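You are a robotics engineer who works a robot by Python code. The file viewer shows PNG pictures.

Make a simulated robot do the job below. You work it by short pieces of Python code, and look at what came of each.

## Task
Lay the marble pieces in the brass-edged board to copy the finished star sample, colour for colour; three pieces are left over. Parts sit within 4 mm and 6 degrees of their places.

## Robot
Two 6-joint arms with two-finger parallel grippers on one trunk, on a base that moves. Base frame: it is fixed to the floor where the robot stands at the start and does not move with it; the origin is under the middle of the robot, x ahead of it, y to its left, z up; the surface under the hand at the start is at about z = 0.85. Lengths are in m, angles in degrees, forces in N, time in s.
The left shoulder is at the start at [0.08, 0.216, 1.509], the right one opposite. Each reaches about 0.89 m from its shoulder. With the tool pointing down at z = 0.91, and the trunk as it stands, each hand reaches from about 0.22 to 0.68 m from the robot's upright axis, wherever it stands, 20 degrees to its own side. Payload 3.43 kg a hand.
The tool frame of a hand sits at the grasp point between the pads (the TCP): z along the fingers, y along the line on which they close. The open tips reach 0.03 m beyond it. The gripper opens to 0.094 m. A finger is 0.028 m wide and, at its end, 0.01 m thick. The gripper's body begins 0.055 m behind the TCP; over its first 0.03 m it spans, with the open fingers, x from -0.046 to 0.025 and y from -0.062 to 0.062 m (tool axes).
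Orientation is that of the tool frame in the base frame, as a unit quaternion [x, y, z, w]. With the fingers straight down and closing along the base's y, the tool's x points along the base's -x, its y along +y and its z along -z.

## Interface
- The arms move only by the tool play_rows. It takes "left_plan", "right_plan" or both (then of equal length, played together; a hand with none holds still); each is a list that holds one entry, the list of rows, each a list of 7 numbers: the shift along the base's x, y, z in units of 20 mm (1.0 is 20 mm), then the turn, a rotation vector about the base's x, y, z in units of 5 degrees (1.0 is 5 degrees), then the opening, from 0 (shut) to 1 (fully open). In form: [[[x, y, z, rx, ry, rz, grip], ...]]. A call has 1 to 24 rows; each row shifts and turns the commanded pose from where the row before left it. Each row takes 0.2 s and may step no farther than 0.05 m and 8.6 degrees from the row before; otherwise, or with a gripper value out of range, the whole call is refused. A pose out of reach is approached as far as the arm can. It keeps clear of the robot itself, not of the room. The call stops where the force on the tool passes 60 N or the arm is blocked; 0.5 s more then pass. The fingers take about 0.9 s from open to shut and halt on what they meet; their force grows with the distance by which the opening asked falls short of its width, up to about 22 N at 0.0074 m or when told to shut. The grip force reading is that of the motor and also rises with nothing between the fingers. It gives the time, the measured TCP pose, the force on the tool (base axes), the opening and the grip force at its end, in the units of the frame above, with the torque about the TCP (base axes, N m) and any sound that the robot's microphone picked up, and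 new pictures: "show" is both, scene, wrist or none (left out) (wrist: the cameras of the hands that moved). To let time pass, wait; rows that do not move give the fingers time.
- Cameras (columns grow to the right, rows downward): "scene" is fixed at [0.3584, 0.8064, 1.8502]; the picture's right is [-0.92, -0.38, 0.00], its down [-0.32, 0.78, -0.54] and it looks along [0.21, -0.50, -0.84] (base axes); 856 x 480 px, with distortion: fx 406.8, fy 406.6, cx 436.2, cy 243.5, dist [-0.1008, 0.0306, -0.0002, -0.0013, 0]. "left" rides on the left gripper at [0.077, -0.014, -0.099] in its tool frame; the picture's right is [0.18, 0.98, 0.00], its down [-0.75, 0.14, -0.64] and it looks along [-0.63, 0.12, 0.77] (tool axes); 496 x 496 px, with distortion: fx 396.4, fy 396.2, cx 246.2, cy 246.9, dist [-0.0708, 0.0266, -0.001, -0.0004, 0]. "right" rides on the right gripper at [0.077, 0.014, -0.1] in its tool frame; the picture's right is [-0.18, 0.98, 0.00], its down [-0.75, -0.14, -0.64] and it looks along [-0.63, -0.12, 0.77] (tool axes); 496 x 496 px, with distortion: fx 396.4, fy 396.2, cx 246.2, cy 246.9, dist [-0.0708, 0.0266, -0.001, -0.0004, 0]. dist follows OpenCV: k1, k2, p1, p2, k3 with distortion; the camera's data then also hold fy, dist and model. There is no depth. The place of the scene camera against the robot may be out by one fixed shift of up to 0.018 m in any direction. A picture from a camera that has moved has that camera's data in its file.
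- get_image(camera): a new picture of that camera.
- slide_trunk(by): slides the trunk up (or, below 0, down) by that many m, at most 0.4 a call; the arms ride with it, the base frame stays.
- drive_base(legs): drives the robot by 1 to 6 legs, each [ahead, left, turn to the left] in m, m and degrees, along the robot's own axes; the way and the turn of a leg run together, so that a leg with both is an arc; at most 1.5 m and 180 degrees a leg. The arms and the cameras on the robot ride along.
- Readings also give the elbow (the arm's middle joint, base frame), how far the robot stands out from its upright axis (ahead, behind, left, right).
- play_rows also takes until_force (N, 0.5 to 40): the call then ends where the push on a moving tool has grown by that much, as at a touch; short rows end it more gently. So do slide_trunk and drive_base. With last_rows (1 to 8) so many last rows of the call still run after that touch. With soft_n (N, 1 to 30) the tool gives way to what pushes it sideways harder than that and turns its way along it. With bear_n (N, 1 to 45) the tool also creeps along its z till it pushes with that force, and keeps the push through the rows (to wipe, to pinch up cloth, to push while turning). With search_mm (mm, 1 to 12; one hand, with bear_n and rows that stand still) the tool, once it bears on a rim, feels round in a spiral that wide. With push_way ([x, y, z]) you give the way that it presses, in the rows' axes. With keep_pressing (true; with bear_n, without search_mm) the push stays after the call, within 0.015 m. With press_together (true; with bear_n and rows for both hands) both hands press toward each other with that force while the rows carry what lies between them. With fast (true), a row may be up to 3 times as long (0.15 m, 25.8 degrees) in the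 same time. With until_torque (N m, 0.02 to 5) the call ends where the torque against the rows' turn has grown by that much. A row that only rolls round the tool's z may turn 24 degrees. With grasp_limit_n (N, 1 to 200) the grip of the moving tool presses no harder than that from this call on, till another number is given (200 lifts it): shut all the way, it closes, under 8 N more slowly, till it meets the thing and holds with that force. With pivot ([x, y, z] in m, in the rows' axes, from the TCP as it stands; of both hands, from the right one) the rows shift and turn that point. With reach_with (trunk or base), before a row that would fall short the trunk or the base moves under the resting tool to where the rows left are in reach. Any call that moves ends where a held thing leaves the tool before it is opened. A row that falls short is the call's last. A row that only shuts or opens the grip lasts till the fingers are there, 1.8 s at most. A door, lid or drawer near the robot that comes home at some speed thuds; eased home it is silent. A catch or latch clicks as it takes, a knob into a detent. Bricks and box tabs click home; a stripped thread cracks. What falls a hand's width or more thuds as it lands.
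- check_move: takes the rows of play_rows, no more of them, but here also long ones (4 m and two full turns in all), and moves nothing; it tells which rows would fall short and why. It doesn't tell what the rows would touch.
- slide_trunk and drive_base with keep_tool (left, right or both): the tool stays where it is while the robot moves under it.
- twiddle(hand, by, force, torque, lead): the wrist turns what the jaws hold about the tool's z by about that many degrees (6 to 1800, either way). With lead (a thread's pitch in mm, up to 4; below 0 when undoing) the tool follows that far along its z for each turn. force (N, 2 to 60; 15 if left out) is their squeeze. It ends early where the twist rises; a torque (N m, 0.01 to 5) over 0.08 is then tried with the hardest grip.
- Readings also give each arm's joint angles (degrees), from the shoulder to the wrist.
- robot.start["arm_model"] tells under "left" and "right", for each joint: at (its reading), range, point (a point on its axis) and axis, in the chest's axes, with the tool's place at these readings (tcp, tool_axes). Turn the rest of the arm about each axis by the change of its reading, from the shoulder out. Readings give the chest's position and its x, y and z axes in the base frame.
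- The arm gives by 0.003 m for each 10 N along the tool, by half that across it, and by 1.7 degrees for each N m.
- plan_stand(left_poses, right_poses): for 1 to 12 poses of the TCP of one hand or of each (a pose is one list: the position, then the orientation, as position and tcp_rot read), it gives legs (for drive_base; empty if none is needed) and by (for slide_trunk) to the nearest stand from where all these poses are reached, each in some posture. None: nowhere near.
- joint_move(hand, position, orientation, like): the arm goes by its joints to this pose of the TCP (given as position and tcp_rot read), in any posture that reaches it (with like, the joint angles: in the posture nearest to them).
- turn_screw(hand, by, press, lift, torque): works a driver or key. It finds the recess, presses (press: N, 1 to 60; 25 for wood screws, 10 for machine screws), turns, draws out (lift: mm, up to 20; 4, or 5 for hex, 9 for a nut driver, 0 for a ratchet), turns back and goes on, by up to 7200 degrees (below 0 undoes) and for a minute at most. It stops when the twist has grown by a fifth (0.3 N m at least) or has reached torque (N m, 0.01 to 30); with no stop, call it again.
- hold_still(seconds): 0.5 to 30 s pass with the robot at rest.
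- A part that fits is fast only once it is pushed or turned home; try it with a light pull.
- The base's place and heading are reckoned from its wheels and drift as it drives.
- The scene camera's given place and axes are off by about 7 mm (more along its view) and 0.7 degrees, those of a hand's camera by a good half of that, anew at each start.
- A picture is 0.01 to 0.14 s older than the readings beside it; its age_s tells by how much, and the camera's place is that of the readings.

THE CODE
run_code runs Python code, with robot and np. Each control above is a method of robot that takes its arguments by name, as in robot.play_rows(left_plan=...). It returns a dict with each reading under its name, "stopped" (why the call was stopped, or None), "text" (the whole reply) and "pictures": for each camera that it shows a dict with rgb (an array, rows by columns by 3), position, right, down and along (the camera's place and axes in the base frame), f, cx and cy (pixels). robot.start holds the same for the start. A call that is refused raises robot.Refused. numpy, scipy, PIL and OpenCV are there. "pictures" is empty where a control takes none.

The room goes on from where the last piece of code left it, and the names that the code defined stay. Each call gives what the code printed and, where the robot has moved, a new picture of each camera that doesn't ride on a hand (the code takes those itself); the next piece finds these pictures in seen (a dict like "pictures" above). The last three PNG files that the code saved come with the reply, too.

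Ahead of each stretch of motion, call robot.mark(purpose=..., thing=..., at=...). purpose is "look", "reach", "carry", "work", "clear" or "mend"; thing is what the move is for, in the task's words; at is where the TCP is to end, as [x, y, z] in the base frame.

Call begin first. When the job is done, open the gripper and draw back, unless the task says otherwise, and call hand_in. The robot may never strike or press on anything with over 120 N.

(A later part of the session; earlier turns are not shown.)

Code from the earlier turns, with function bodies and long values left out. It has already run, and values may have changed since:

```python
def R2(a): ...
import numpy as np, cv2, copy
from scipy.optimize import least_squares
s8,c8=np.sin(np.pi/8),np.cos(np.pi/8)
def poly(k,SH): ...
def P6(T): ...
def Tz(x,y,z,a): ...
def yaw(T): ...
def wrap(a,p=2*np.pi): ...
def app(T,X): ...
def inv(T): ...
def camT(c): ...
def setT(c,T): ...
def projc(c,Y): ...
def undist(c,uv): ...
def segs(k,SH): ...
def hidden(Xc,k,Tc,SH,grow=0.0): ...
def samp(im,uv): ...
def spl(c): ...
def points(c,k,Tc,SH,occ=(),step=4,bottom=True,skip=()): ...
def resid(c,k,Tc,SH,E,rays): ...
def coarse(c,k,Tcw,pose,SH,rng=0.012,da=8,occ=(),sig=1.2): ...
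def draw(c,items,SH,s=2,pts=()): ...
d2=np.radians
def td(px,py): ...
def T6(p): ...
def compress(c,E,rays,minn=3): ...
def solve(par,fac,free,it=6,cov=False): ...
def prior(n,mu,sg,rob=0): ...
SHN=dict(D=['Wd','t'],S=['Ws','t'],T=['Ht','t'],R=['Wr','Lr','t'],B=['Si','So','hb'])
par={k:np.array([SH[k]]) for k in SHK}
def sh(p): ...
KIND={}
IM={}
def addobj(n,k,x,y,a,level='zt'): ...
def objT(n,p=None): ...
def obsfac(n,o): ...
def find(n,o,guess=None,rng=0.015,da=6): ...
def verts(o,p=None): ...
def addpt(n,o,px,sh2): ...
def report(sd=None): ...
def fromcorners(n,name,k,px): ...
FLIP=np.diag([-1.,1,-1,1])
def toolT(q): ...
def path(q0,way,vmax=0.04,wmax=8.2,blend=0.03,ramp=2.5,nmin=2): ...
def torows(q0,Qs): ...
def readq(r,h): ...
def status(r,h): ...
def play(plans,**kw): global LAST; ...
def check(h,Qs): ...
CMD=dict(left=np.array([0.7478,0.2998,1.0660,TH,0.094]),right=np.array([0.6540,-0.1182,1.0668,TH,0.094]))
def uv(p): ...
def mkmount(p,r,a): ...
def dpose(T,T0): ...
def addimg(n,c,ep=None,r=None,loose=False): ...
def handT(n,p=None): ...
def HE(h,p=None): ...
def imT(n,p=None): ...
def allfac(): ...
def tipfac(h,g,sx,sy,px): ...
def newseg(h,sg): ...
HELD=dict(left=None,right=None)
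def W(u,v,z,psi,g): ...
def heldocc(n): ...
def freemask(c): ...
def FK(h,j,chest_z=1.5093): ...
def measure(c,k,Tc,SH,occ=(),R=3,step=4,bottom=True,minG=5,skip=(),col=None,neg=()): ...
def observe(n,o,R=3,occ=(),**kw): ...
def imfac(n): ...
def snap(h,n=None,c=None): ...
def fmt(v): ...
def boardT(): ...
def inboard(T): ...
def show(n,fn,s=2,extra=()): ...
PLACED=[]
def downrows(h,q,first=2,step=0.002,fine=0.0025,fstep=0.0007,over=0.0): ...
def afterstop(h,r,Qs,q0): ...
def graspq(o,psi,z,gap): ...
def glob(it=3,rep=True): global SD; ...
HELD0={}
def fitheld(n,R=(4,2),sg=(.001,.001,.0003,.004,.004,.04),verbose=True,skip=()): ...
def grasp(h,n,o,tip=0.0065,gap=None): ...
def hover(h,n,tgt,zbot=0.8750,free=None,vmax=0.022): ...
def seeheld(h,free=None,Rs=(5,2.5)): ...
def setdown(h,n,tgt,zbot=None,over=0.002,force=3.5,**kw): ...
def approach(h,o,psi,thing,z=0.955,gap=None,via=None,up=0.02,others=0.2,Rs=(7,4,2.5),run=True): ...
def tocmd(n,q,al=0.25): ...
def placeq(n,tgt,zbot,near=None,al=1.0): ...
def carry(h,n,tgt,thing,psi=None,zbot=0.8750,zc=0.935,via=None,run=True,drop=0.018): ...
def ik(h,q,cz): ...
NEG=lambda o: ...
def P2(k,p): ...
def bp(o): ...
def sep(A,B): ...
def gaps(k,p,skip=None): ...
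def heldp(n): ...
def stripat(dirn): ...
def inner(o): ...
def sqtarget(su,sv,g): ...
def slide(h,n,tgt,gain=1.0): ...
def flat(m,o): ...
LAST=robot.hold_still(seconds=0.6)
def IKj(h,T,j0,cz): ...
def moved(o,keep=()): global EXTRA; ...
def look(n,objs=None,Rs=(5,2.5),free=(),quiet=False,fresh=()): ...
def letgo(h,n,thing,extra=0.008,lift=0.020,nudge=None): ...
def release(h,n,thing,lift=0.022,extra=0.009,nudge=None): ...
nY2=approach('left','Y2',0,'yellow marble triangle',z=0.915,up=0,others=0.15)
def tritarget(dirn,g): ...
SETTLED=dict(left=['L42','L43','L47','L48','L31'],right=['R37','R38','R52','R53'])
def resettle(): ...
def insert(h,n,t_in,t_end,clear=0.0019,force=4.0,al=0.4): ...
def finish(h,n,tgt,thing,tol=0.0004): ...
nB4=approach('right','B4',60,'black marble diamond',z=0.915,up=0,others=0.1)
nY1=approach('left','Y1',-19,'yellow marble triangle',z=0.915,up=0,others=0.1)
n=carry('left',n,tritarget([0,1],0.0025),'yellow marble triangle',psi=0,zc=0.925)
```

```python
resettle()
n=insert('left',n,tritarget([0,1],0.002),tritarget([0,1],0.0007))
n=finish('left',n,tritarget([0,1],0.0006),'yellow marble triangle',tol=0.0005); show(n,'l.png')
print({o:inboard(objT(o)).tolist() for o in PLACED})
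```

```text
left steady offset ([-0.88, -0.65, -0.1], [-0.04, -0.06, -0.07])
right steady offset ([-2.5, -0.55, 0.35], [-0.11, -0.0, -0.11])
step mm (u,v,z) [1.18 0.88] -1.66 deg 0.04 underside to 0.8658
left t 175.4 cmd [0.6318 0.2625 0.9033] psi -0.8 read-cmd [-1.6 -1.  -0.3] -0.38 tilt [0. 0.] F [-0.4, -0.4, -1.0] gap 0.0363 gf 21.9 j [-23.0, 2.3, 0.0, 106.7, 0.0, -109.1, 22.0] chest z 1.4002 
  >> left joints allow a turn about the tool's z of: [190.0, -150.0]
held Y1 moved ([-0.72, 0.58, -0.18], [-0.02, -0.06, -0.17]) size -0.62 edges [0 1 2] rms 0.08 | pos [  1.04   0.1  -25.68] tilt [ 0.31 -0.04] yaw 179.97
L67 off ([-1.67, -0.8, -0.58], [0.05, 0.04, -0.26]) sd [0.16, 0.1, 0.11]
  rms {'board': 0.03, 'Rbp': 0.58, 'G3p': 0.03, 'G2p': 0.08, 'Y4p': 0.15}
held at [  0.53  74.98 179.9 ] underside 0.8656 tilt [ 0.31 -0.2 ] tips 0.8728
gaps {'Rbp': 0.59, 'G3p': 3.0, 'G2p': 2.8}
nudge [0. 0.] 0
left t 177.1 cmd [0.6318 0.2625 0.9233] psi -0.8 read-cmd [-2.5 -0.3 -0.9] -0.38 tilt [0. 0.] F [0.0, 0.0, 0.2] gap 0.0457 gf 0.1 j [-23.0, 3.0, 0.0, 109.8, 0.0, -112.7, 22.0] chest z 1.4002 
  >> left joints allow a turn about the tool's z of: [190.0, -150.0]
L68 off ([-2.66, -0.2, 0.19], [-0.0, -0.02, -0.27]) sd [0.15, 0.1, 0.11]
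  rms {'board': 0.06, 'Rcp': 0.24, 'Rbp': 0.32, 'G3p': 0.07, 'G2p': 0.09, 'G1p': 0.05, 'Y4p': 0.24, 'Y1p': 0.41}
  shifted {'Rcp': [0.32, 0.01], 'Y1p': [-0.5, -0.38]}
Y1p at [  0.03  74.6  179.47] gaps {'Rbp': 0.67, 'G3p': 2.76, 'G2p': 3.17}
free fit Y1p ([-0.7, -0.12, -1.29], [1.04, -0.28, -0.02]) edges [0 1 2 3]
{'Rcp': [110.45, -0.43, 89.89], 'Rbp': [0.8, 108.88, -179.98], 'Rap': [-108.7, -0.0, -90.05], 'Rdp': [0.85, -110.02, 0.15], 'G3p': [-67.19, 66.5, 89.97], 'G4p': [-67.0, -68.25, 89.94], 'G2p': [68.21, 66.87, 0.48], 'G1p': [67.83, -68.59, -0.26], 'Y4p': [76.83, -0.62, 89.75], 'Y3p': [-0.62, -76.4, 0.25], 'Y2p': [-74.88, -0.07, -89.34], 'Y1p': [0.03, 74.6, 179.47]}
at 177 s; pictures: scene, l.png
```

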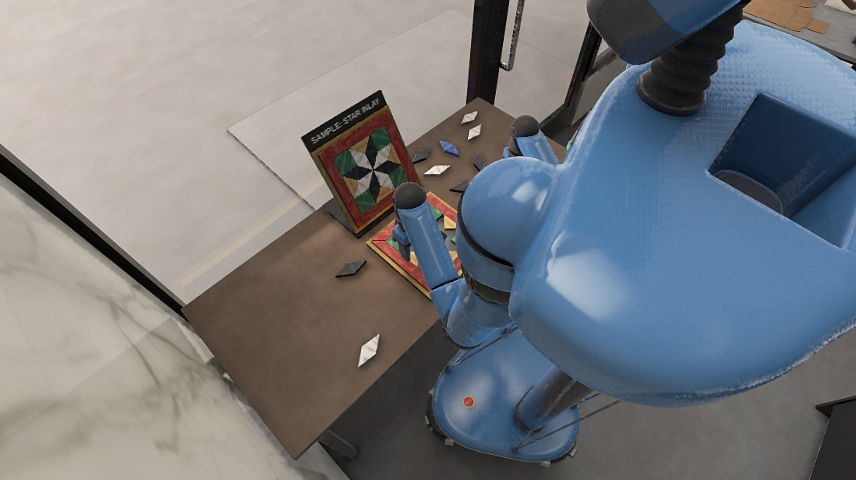

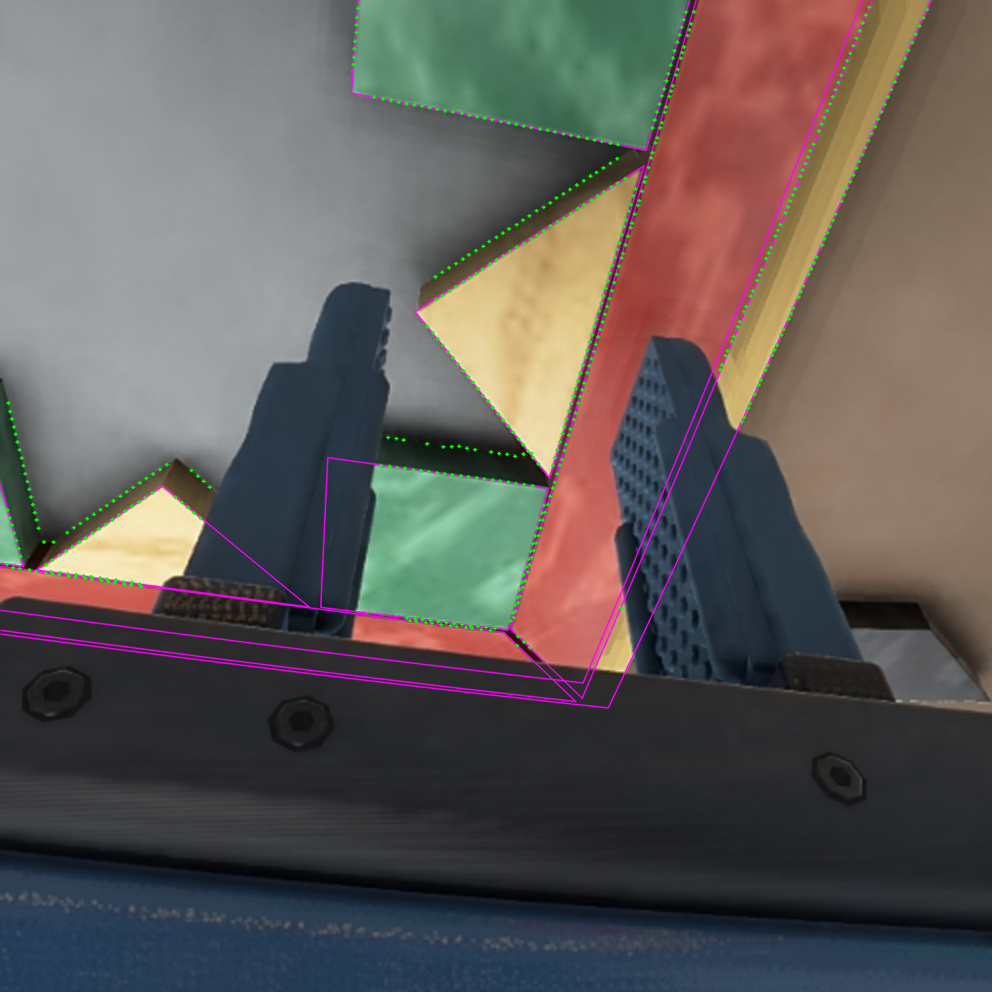

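```python
lib7=r'''
SLOT={}   # slot index -> placed name; slot i lies at 22.5+45 i degrees; even = white
def nominal(i): a=d2(22.5+45*i); return np.array([0.055*c8*np.cos(a),0.055*c8*np.sin(a),a])
def edgegaps(A,others):
    out=[]
    for k in range(len(A)):
        a,b=A[k],A[(k+1)%len(A)]
        for nm,B in others:
            for j in range(len(B)):
                c,d_=B[j],B[(j+1)%len(B)]
                if np.linalg.norm((a+b-c-d_)/2)<0.012 and (b-a)@(d_-c)<0:
                    e=(d_-c)/np.linalg.norm(d_-c); nn=np.array([e[1],-e[0]]); out.append((nm,(a-c)@nn,(b-c)@nn))
    return out
def plan8(verbose=False):
    fixed=[(o,P2(KIND[o],bp(o))) for o in PLACED if KIND[o]!='R']; todo=[i for i in range(8) if i not in SLOT]
    x0=np.concatenate([nominal(i)*[1000,1000,50] for i in todo])
    def unpack(x): return {i:x[3*k:3*k+3]/[1000,1000,50] for k,i in enumerate(todo)}
    def res(x):
        P={i:P2('D',p) for i,p in unpack(x).items()}; r=[]
        for i in todo:
            for nm,g1,g2 in edgegaps(P[i],fixed+[(j,P[j]) for j in todo if j>i and (j-i)%8 in(1,7)]): r+=[np.exp(-g1*1000/1.2),np.exp(-g2*1000/1.2)]
        return np.r_[r,(x-x0)*0.02]
    s=least_squares(res,x0); T=unpack(s.x)
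    if verbose:
        P={i:P2('D',p) for i,p in T.items()}
        for i in todo: print(i,'off nominal',((T[i]-nominal(i))*[1000,1000,57.3]).round(2),[(nm,round(float(min(a,b))*1000,1)) for nm,a,b in edgegaps(P[i],fixed+[(j,P[j]) for j in todo if j!=i])])
    return T
def NEG(o):
    A=P2('D',bp(o)); out=[]
    for k in range(4):
        m=(A[k]+A[(k+1)%4])/2; e=A[(k+1)%4]-A[k]; p=m+np.array([e[1],-e[0]])/np.linalg.norm(e)*0.007
        if any(cv2.pointPolygonTest((P2(KIND[q],bp(q))*1000).astype(np.float32),tuple((p*1000).tolist()),False)>0 for q in PLACED if q!=o): out.append(k)
    return tuple(out)
'''
open('lib7.py','w').write(lib7); exec(lib7)
T8=plan8(True); resettle()
nW1=approach('left','W1',-52,'white marble diamond',z=0.915,up=0,others=0.1); show(nW1,'l.png')
```

```text
0 off nominal [ 1.5  -0.44  0.14] [('G2p', 2.0), (1, 1.8), (7, 2.0), ('Y4p', 1.8)]
1 off nominal [ 0.94 -0.31 -0.07] [('Y1p', 1.8), (2, 2.0), (0, 1.8), ('G2p', 1.9)]
2 off nominal [ 0.09 -0.24  0.29] [('G3p', 1.9), (3, 1.3), (1, 2.0), ('Y1p', 1.2)]
3 off nominal [ 0.33 -0.45  0.04] [('Y2p', 1.2), (4, 1.8), (2, 1.3), ('G3p', 1.8)]
4 off nominal [-0.6  -1.09  0.35] [('G4p', 1.8), (5, 1.5), (3, 1.8), ('Y2p', 1.5)]
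5 off nominal [ 0.16 -0.52 -0.13] [('Y3p', 1.5), (6, 2.0), (4, 1.5), ('G4p', 2.0)]
6 off nominal [ 0.77 -1.61 -0.19] [('G1p', 2.0), (7, 2.1), (5, 2.0), ('Y3p', 2.0)]
7 off nominal [ 1.54 -1.29 -0.13] [('Y4p', 2.1), (0, 2.0), (6, 2.1), ('G1p', 2.1)]
left steady offset ([-1.16, -0.55, -0.11], [-0.05, -0.07, -0.13])
right steady offset ([-2.5, -0.55, 0.35], [-0.11, -0.0, -0.11])
10 rows; psi -51.5; every row is in reach
left t 179.7 cmd [0.6301 0.5546 0.915 ] psi -52.4 read-cmd [-1.3  0.3  0.2] -0.05 tilt [-0.07 -0.09] F [0.4, -0.2, 0.1] gap 0.0527 gf 0.1 j [30.1, -13.5, 0.0, 124.9, 0.1, -111.4, -82.6] chest z 1.4002 
  >> left joints allow a turn about the tool's z of: [90.0, -250.0]
L69 off ([-0.69, 0.97, -0.38], [-0.09, -0.01, -0.07]) sd [0.08, 0.11, 0.2]
  rms {'W1': 0.25}
at 180 s; pictures: scene, l.png
```

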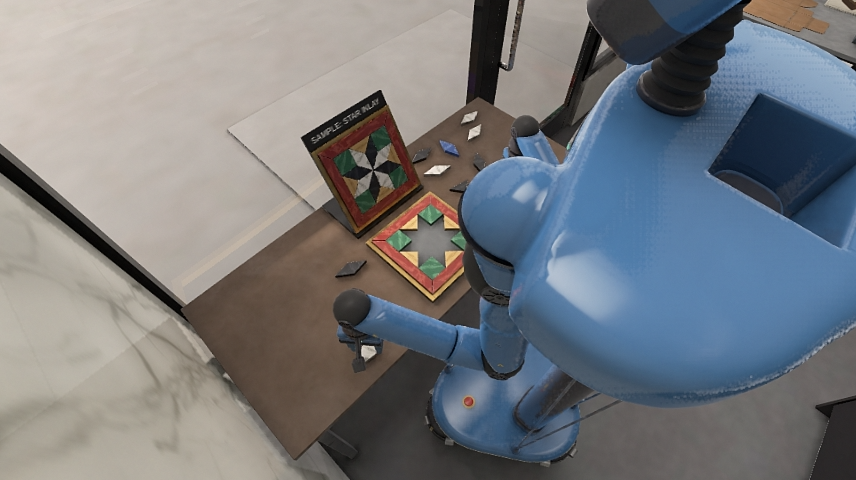

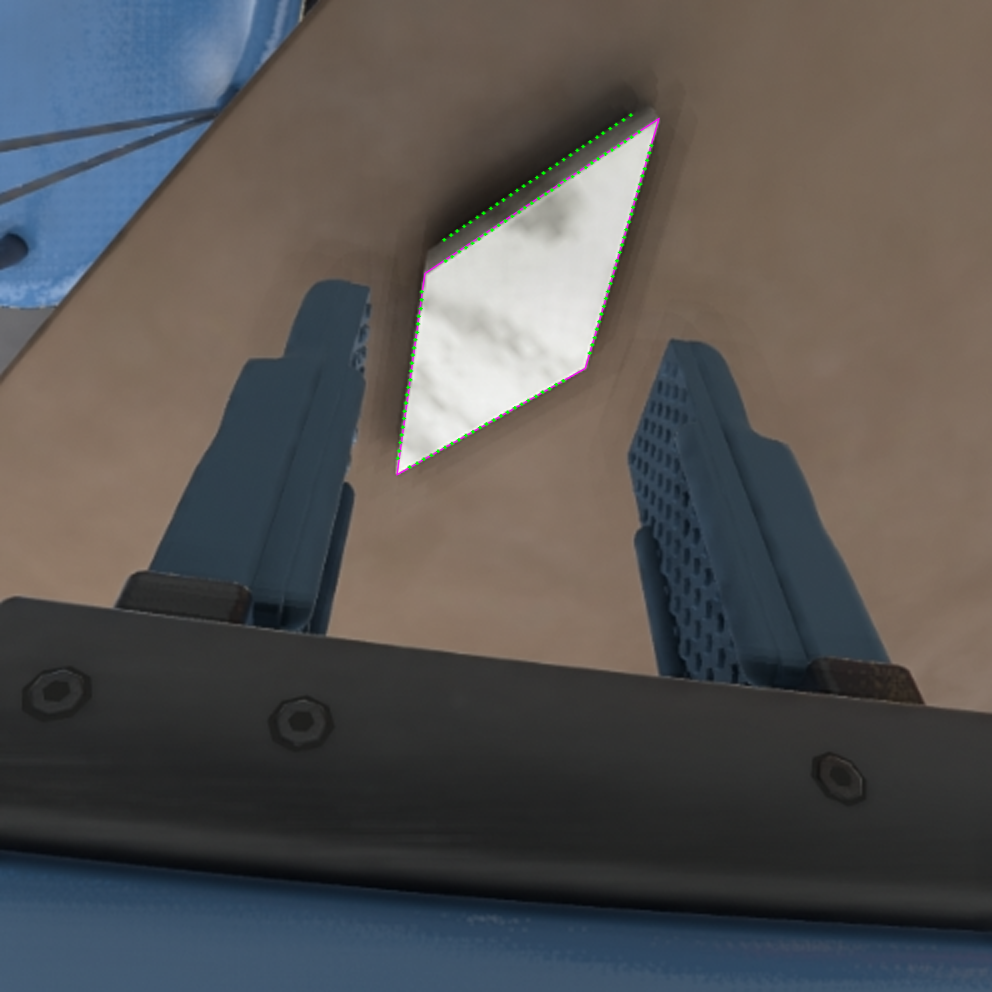

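```python
def plan8(cur=None,verbose=False,bonus=0.9):
    fixed=[(o,P2(KIND[o],bp(o))) for o in PLACED if KIND[o]!='R']; todo=[i for i in range(8) if i not in SLOT]
    x0=np.concatenate([nominal(i)*[1000,1000,50] for i in todo])
    def unpack(x): return {i:x[3*k:3*k+3]/[1000,1000,50] for k,i in enumerate(todo)}
    def res(x):
        P={i:P2('D',p) for i,p in unpack(x).items()}; r=[]
        for i in todo:
            for nm,g1,g2 in edgegaps(P[i],fixed+[(j,P[j]) for j in todo if j>i and (j-i)%8 in(1,7)]):
                b=bonus if (i==cur and isinstance(nm,str) and len(todo)>1) else 0
                r+=[np.exp(-(g1*1000+b)/1.2),np.exp(-(g2*1000+b)/1.2)]
        dd=np.linalg.norm((x-x0).reshape(-1,3)[:,:2],axis=1)
        return np.r_[r,(x-x0)*0.02,np.maximum(0,dd-1.7)*0.5]
    s=least_squares(res,x0); T=unpack(s.x)
    if verbose:
        P={i:P2('D',p) for i,p in T.items()}
        for i in todo: print(i,'off nominal',((T[i]-nominal(i))*[1000,1000,57.3]).round(2),[(nm,round(float(min(a,b))*1000,1)) for nm,a,b in edgegaps(P[i],fixed+[(j,P[j]) for j in todo if j!=i])])
    return T
def entry(t,want=2.2):
    fixed=[P2(KIND[o],bp(o)) for o in PLACED]; near=[B for B in fixed if sep(P2('D',t),B)<0.008]
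    f=lambda x:np.r_[[np.maximum(0,want-1000*sep(P2('D',t+np.r_[x/1000,0]),B))**1.5 for B in near],x*0.12]
    return t+np.r_[least_squares(f,np.zeros(2)).x/1000,0]
t=plan8(2,True)[2]; te=entry(t); print((te-t)*1000,gaps('D',te))
n=grasp('left',nW1,'W1',tip=0.0075); show(n,'r.png')
assert abs(LAST['left_finger_gap']-0.0371)<0.0012
n=carry('left',n,te,'white marble diamond',psi=-45,zc=0.925); print(gaps('D',heldp(n))); show(n,'l.png')
```

```text
0 off nominal [ 1.48 -0.37  0.02] [('G2p', 1.9), (1, 1.8), (7, 2.0), ('Y4p', 1.9)]
1 off nominal [ 0.61 -0.54 -0.3 ] [('Y1p', 1.9), (2, 2.1), (0, 1.8), ('G2p', 2.1)]
2 off nominal [-0.58  1.33  0.29] [('G3p', 1.3), (3, 1.7), (1, 2.1), ('Y1p', 0.6)]
3 off nominal [ 0.74 -0.43  0.24] [('Y2p', 1.5), (4, 1.8), (2, 1.7), ('G3p', 1.8)]
4 off nominal [-0.57 -1.03  0.42] [('G4p', 1.8), (5, 1.5), (3, 1.8), ('Y2p', 1.6)]
5 off nominal [ 0.13 -0.53 -0.09] [('Y3p', 1.5), (6, 2.0), (4, 1.5), ('G4p', 2.0)]
6 off nominal [ 0.72 -1.56 -0.17] [('G1p', 2.0), (7, 2.1), (5, 2.0), ('Y3p', 2.0)]
7 off nominal [ 1.31 -1.14 -0.17] [('Y4p', 2.2), (0, 2.0), (6, 2.1), ('G1p', 2.3)]
[ 0.74490633 -2.79843854  0.        ] {'Rbp': 3.83, 'G3p': 2.02, 'Y1p': 2.01}
left t 182.3 cmd [0.6311 0.5548 0.8873] psi -52.4 read-cmd [-2.9 -0.5 -0.5] -0.02 tilt [-0.09  0.07] F [0.0, 0.5, 0.2] gap 0.037 gf 21.8 j [29.7, -14.6, 0.0, 120.8, 0.0, -106.1, -82.1] chest z 1.4002 
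  >> left joints allow a turn about the tool's z of: [90.0, -250.0]
held W1 moved ([-0.25, 0.5, -0.09], [0.06, -0.05, 0.24]) size -0.17 edges [0 2 3] rms 0.15 | pos [ -0.29   0.34 -26.37] tilt [0.07 0.07] yaw 157.65
13 rows; psi -44.8; every row is in reach
left t 185.4 cmd [0.6025 0.2419 0.9129] psi -45.8 read-cmd [-2. -1. -0.] -0.19 tilt [0.06 0.1 ] F [-0.1, 0.9, -0.8] gap 0.037 gf 21.7 j [-28.9, 1.9, 0.0, 109.0, -0.1, -111.0, -17.0] chest z 1.4002 
  >> left joints allow a turn about the tool's z of: [150.0, -190.0]
held W1 moved ([-0.41, 0.45, -0.1], [0.07, -0.05, 0.15]) size -0.26 edges [0 2 3] rms 0.10 | pos [ -0.12   0.32 -26.39] tilt [0.07 0.08] yaw 157.55
L71 off ([-2.77, -1.23, 0.18], [0.09, -0.12, -0.15]) sd [0.11, 0.07, 0.08]
  rms {'board': 0.35, 'Rcp': 0.08, 'Rbp': 0.34, 'Rap': 0.04, 'Rdp': 0.3, 'G3p': 0.1, 'G4p': 0.05, 'G2p': 0.09, 'Y3p': 0.08, 'Y2p': 0.92, 'Y1p': 0.09, 'Y4p': 0.19}
held at [-20.38  44.14 112.58] underside 0.8753 tilt [-0.02 -0.13] tips 0.8831
{'Rbp': 5.11, 'G3p': 0.78, 'Y1p': 3.66}
at 185 s; pictures: scene, r.png, l.png
```

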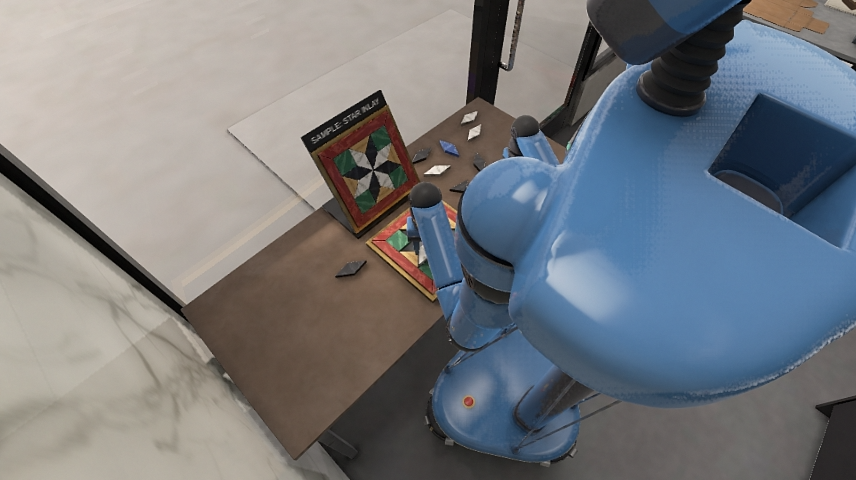

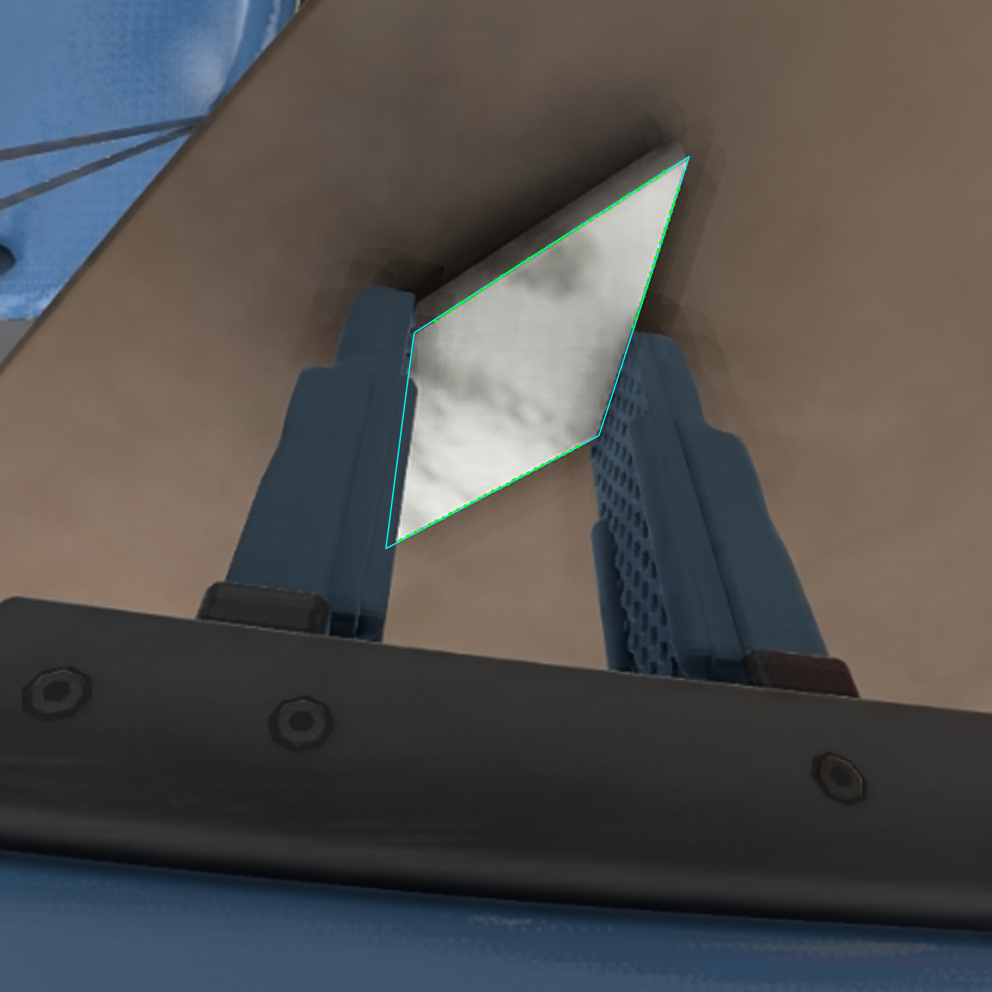

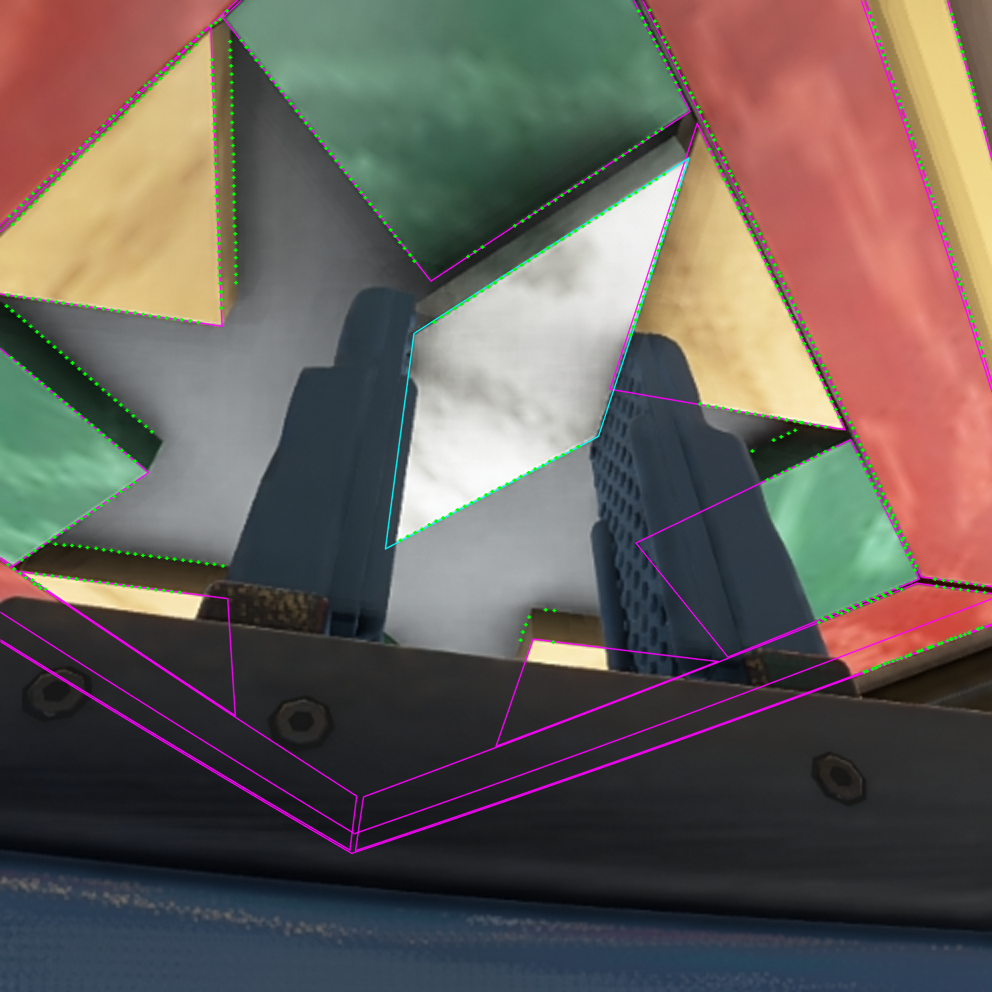

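```python
t=plan8(2,bonus=0.7)[2]; te=entry(t,2.0); print(gaps('D',t),gaps('D',te))
n=insert('left',n,te,t); show(n,'l.png'); print((t-heldp(n))*1000)
```

```text
{'Rbp': 1.9, 'G3p': 1.37, 'Y1p': 0.76} {'Rbp': 3.89, 'G3p': 1.85, 'Y1p': 1.84}
step mm (u,v,z) [0.87 0.92] -2.34 deg 0.21 underside to 0.8651
left t 187.4 cmd [0.6035 0.2442 0.9029] psi -45.6 read-cmd [-1.7 -1.1 -0.2] -0.40 tilt [0.06 0.1 ] F [-1.2, 0.1, -0.4] gap 0.037 gf 21.9 j [-28.5, 1.4, 0.0, 107.7, -0.1, -109.1, -17.5] chest z 1.4002 
  >> left joints allow a turn about the tool's z of: [150.0, -190.0]
held W1 moved ([-0.27, 0.44, -0.1], [0.07, -0.06, 0.22]) size -0.23 edges [0 2 3] rms 0.14 | pos [ -0.24   0.38 -26.38] tilt [0.08 0.07] yaw 157.63
L72 off ([-2.23, -1.31, -0.15], [0.07, -0.07, -0.36]) sd [0.11, 0.07, 0.07]
  rms {'board': 0.07, 'Rcp': 0.05, 'Rbp': 0.34, 'Rap': 0.05, 'G3p': 0.24, 'G4p': 0.03, 'G2p': 0.16, 'Y2p': 0.86, 'Y1p': 0.05, 'Y3p': 0.04}
held at [-19.88  46.92 112.66] underside 0.8649 tilt [ 0.03 -0.12] tips 0.8728
gaps {'Rbp': 2.32, 'G3p': 1.31, 'Y1p': 1.37}
[0.26960809 0.49741585 2.35801556]
at 187 s; pictures: scene, l.png
```

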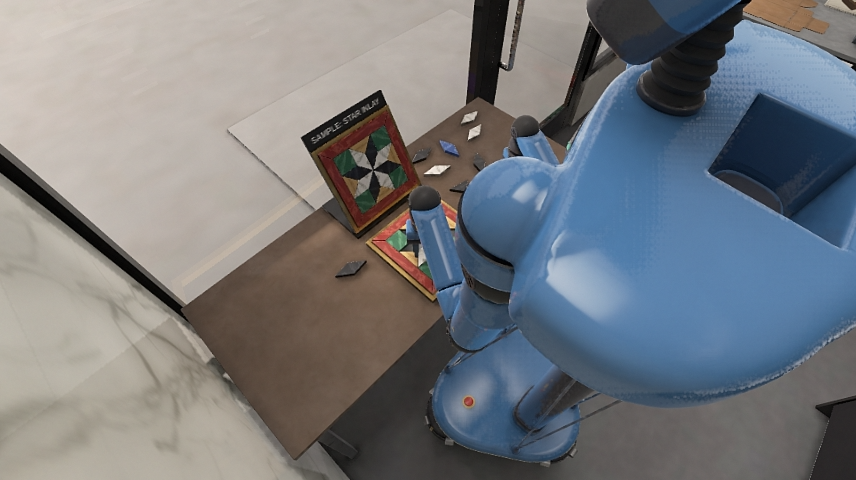

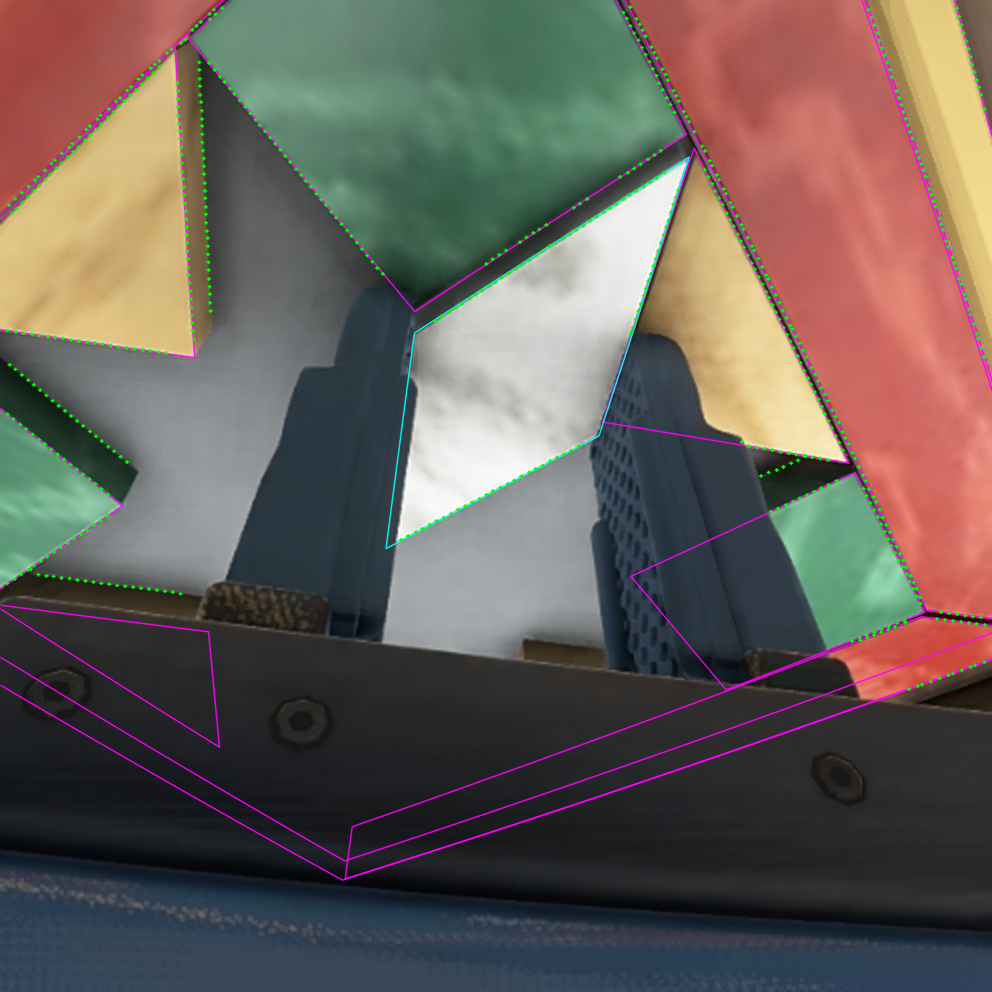

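```python
n=finish('left',n,t,'white marble diamond'); SLOT[2]='W1p'; show(n,'s.png'); print('off nominal',(bp('W1p')-nominal(2))*[1000,1000,57.3])
resettle()
nB1=approach('left','B1',-82,'black marble diamond',z=0.915,up=0,others=0.1); show(nB1,'r.png')
t=plan8(1,bonus=0.7)[1]; te=entry(t,2.2)
n=grasp('left',nB1,'B1',tip=0.0073)
assert abs(LAST['left_finger_gap']-0.0371)<0.0012
n=carry('left',n,te,'black marble diamond',psi=-90,zc=0.925); print(gaps('D',heldp(n))); show(n,'l.png')
```

```text
nudge [0.27 0.5 ] 0
left t 189.3 cmd [0.6039 0.2446 0.9229] psi -45.6 read-cmd [-2.1 -2.1 -0.3] 0.17 tilt [0.16 0.03] F [0.1, -0.2, 0.8] gap 0.0452 gf 0.0 j [-28.5, 2.2, 0.0, 110.6, -0.1, -112.8, -16.9] chest z 1.4002 
  >> left joints allow a turn about the tool's z of: [150.0, -190.0]
L73 off ([-2.96, -1.77, 0.41], [0.06, -0.13, 0.11]) sd [0.1, 0.08, 0.08]
  rms {'board': 0.74, 'Rcp': 0.08, 'Rbp': 0.21, 'Rap': 0.02, 'Rdp': 0.21, 'G3p': 0.13, 'G4p': 0.04, 'G2p': 0.08, 'Y4p': 0.16, 'Y3p': 0.04, 'Y2p': 0.79, 'Y1p': 0.35, 'W1p': 0.21}
  shifted {'Y1p': [0.42, 0.08], 'W1p': [0.14, -0.85]}
W1p at [-19.47  46.57 112.81] gaps {'Rbp': 2.79, 'G3p': 1.55, 'Y1p': 1.68}
free fit W1p ([0.33, 0.22, 0.79], [0.98, 0.26, -0.03]) edges [0 1 2 3]
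off nominal [-0.02701438 -0.37634015  0.31020418]
left steady offset ([-1.68, -0.85, 0.02], [0.0, -0.07, -0.13])
right steady offset ([-2.5, -0.55, 0.35], [-0.11, -0.0, -0.11])
8 rows; psi -82.0; every row is in reach
left t 191.5 cmd [0.7814 0.3577 0.915 ] psi -83.0 read-cmd [-2.2 -0.1 -0.8] -0.29 tilt [-0.34 -0.12] F [0.2, -0.1, -1.3] gap 0.0517 gf 0.0 j [0.3, 14.3, 0.0, 93.5, 0.2, -108.0, -83.5] chest z 1.4002 
  >> left joints allow a turn about the tool's z of: [80.0, -250.0]
L74 off ([-1.71, -0.1, 0.59], [-0.1, 0.21, -0.3]) sd [0.08, 0.12, 0.21]
  rms {'B1': 0.52}
left t 193.6 cmd [0.7831 0.3584 0.8867] psi -82.8 read-cmd [-1.7  0.  -0.2] 0.00 tilt [-0.25 -0.05] F [-0.5, -0.2, -0.1] gap 0.0368 gf 21.7 j [0.5, 13.7, 0.0, 89.2, 0.2, -103.2, -83.2] chest z 1.4002 
  >> left joints allow a turn about the tool's z of: [80.0, -250.0]
held B1 moved ([-0.02, -0.08, -0.2], [0.13, -0.08, 0.29]) size -0.57 edges [0 2 3] rms 0.17 | pos [  0.49   0.77 -25.37] tilt [ 0.25 -0.14] yaw 157.64
10 rows; psi -90.6; every row is in reach
left t 196.0 cmd [0.6397 0.2286 0.9118] psi -91.6 read-cmd [-3.9 -0.1  0.7] -0.06 tilt [-0.32  0.07] F [0.1, 0.2, 0.2] gap 0.0368 gf 22.3 j [-25.8, 7.2, 0.0, 102.4, 0.1, -109.9, -65.8] chest z 1.4002 
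  >> left joints allow a turn about the tool's z of: [100.0, -230.0]
held B1 moved ([-0.58, 0.01, -0.19], [0.1, -0.1, 0.41]) size -0.62 edges [0 2 3] rms 0.13 | pos [  0.98   0.47 -25.36] tilt [ 0.26 -0.17] yaw 157.76
L76 off ([-2.02, -0.5, 0.26], [0.13, 0.27, -0.03]) sd [0.1, 0.1, 0.09]
  rms {'board': 0.37, 'Rcp': 0.3, 'Rbp': 0.01, 'Rap': 0.22, 'G3p': 0.06, 'G4p': 0.08, 'G2p': 0.06, 'Y4p': 0.12, 'Y2p': 0.18, 'Y1p': 0.94, 'W1p': 0.14, 'G1p': 0.23}
  shifted {'Rcp': [-0.32, -0.01], 'Y4p': [-0.43, -0.17]}
held at [19.63 45.79 67.07] underside 0.8752 tilt [ 0.01 -0.29] tips 0.8821
{'Rbp': 3.63, 'G2p': 2.34, 'Y1p': 1.54, 'W1p': 1.39}
at 196 s; pictures: scene, s.png, r.png, l.png
```

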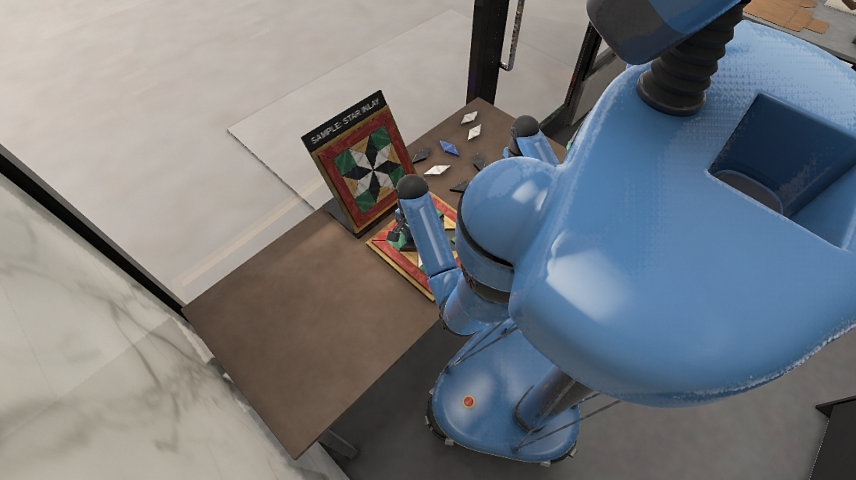

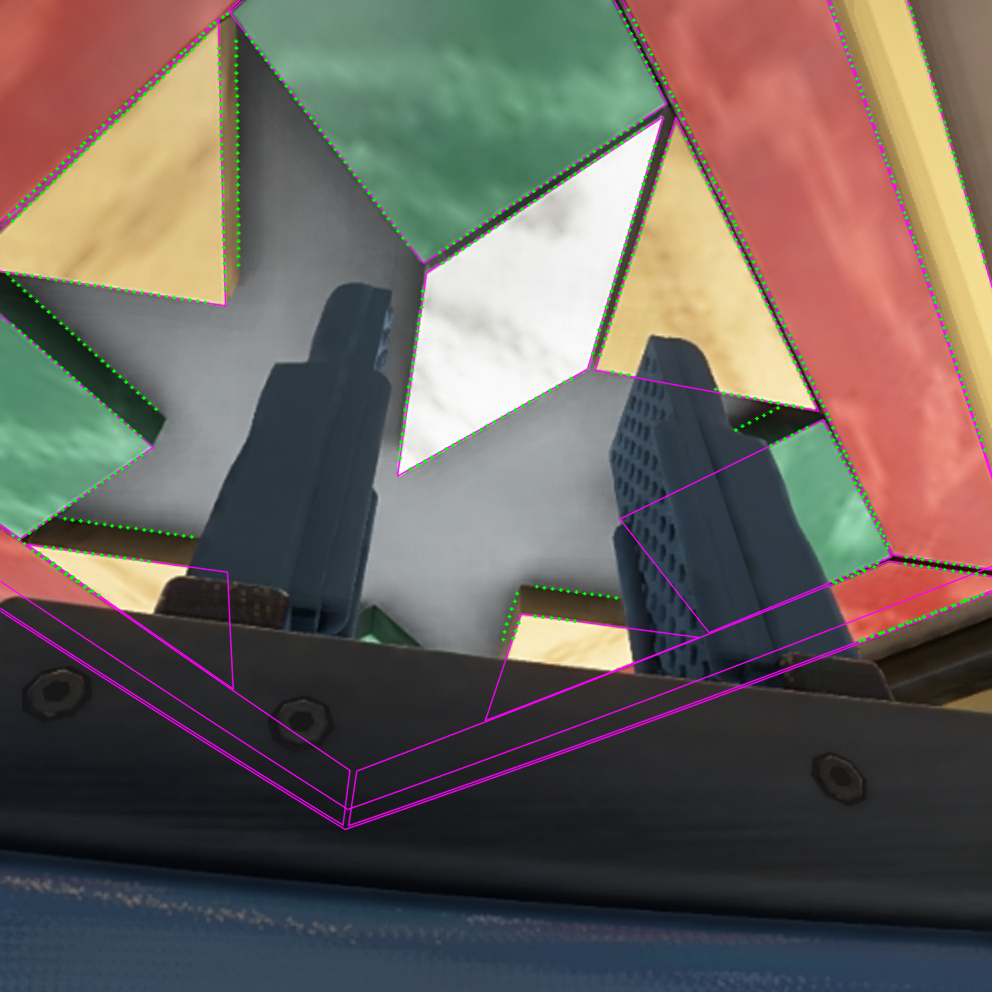

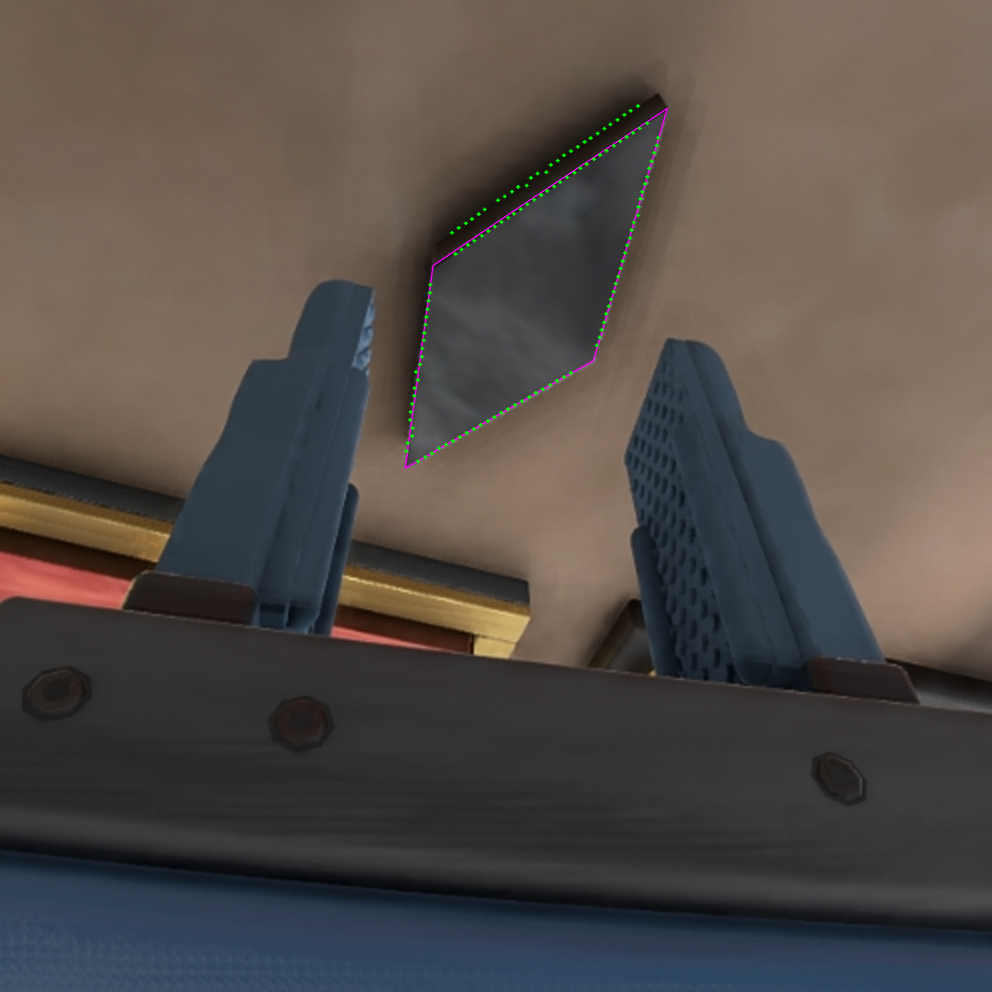

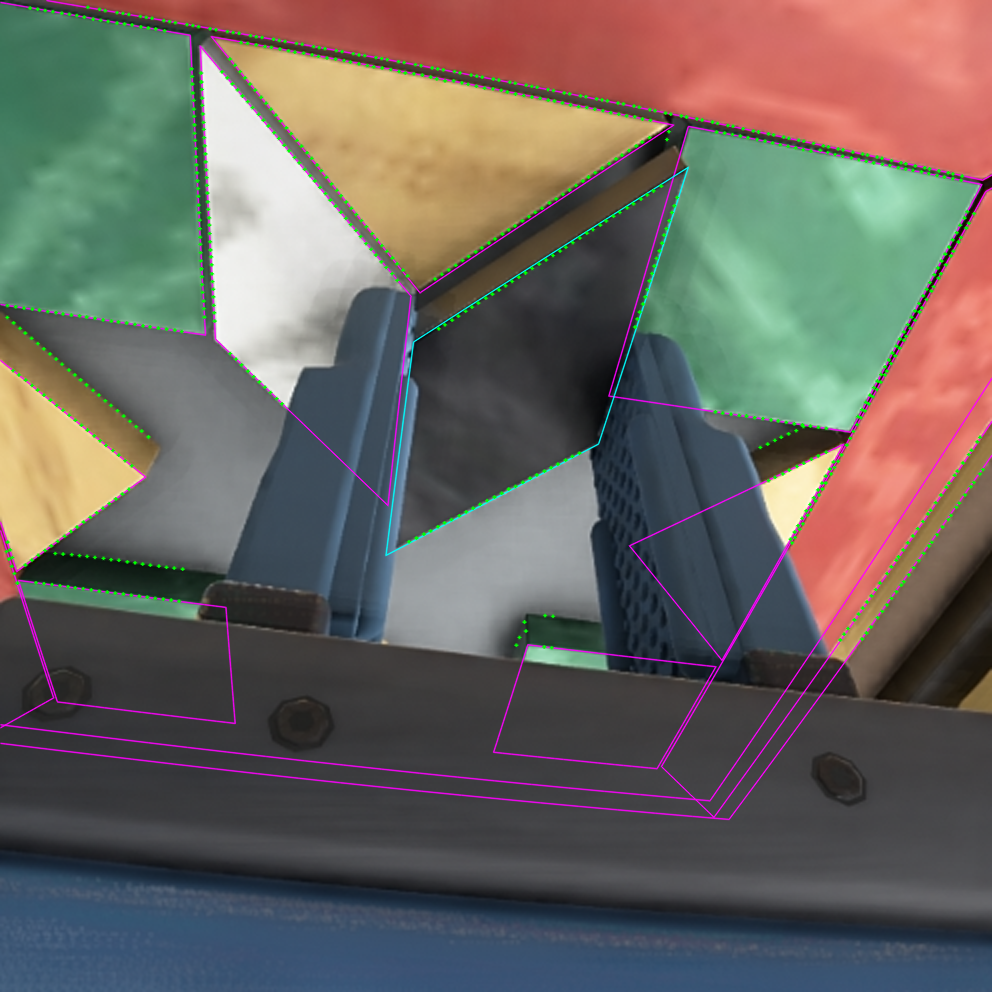

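```python
def fitheld(n,R=(4,2),sg=(.001,.001,.0003,.004,.004,.04),verbose=True,skip=()):
    h=IM[n]['c']['cam']; o,T0=HELD0[h]; c=IM[n]['c']; k=KIND[o]; Hi=inv(HE(h)); p={'d':P6(inv(T0)@HELD[h][1]),'s':np.zeros(1)}; S=sh(par); key=SHN[k][0]
    def Sx(p): s=dict(S); s[key]+=p['s'][0]; return s
    def pads(p):
        M=FLIP@T0@T6(p['d']); return np.array([(M[1,3]-0.0001)/0.00012,wrap(yaw(M)-(np.pi/8 if k=='D' else 0),np.pi/4)/0.002])
    for R_ in R:
        E,ry,V=measure(c,k,Hi@T0@T6(p['d']),Sx(p),R=R_,col=o[0],bottom=False,skip=skip); E,ry,w=compress(c,E,ry)
        fn=lambda p:resid(c,k,Hi@T0@T6(p['d']),Sx(p),E,ry)*w
        solve(p,[(fn,['d','s'],2.5),(pads,['d'],3),prior('d',np.zeros(6),sg),prior('s',[0.0001],[.0003])],['d','s'],5)
    HELD[h]=(o,T0@T6(p['d'])); IM[n]['heldV']=V; M=FLIP@HELD[h][1]
    if verbose: print('held',o,'moved',fmt(p['d']),'size %+.2f'%(p['s'][0]*1000),'edges',np.unique(E),'rms %.2f'%np.sqrt(np.mean((fn(p)/w)**2)),'| pos',(M[:3,3]*1000).round(2),'tilt',np.degrees(M[:2,2]).round(2),'yaw %.2f'%np.degrees(yaw(M)))
fitheld(n); print(gaps('D',heldp(n)))
t=plan8(1,True,bonus=0.9)[1]; te=entry(t,2.0); print(gaps('D',t),gaps('D',te))
n=insert('left',n,te,t,al=0.6); show(n,'l.png'); print((t-heldp(n))*1000)
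```

```text
held B1 moved ([-0.79, 0.21, -0.05], [0.14, -0.08, 0.16]) size -0.45 edges [0 2 3] rms 0.25 | pos [  1.09   0.21 -25.23] tilt [ 0.25 -0.13] yaw 157.50
{'Rbp': 3.83, 'G2p': 2.41, 'Y1p': 1.4, 'W1p': 0.93}
0 off nominal [ 0.94 -0.64 -0.13] [('G2p', 1.8), (1, 1.9), (7, 2.0), ('Y4p', 2.1)]
1 off nominal [ 0.68 -0.08 -0.7 ] [('Y1p', 1.1), ('W1p', 1.7), (0, 1.9), ('G2p', 1.6)]
3 off nominal [ 0.07 -0.63 -0.03] [('Y2p', 1.2), (4, 1.8), ('W1p', 1.3), ('G3p', 1.8)]
4 off nominal [-0.61 -1.29  0.32] [('G4p', 1.8), (5, 1.7), (3, 1.8), ('Y2p', 1.6)]
5 off nominal [ 0.1  -1.04  0.07] [('Y3p', 1.7), (6, 1.9), (4, 1.7), ('G4p', 1.9)]
6 off nominal [ 0.59 -1.57 -0.06] [('G1p', 1.9), (7, 1.9), (5, 1.9), ('Y3p', 1.9)]
7 off nominal [ 1.1  -1.31 -0.18] [('Y4p', 2.0), (0, 2.0), (6, 1.9), ('G1p', 2.1)]
{'Rbp': 2.64, 'G2p': 1.61, 'Y1p': 1.08, 'W1p': 1.67} {'Rbp': 3.79, 'G2p': 1.65, 'Y1p': 1.89, 'W1p': 1.66}
step mm (u,v,z) [0.66 0.08] -2.5 deg -0.02 underside to 0.8663
left t 198.0 cmd [0.6407 0.2296 0.9028] psi -91.6 read-cmd [-2.2 -0.9 -0.2] -0.03 tilt [-0.28  0.22] F [-0.1, 0.4, -0.6] gap 0.0368 gf 22.4 j [-25.5, 7.1, 0.0, 100.9, 0.1, -108.3, -66.1] chest z 1.4002 
  >> left joints allow a turn about the tool's z of: [100.0, -230.0]
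held B1 moved ([-0.79, 0.23, -0.06], [0.16, -0.07, 0.14]) size -0.45 edges [0 2 3] rms 0.26 | pos [  1.09   0.19 -25.24] tilt [ 0.25 -0.11] yaw 157.49
L77 off ([-1.43, -0.81, -0.06], [0.16, 0.27, -0.02]) sd [0.1, 0.1, 0.09]
  rms {'board': 0.2, 'Rcp': 0.26, 'Rbp': 0.0, 'G3p': 0.07, 'G2p': 0.06, 'Y4p': 0.07, 'Y2p': 0.15, 'Y1p': 1.02, 'W1p': 0.12, 'G4p': 0.04}
held at [20.6  46.91 66.8 ] underside 0.8660 tilt [ 0.07 -0.35] tips 0.8727
gaps {'Rbp': 2.58, 'G2p': 1.03, 'Y1p': 1.46, 'W1p': 2.26}
[-0.46878265 -0.03864784  0.07159824]
at 198 s; pictures: scene, l.png
```

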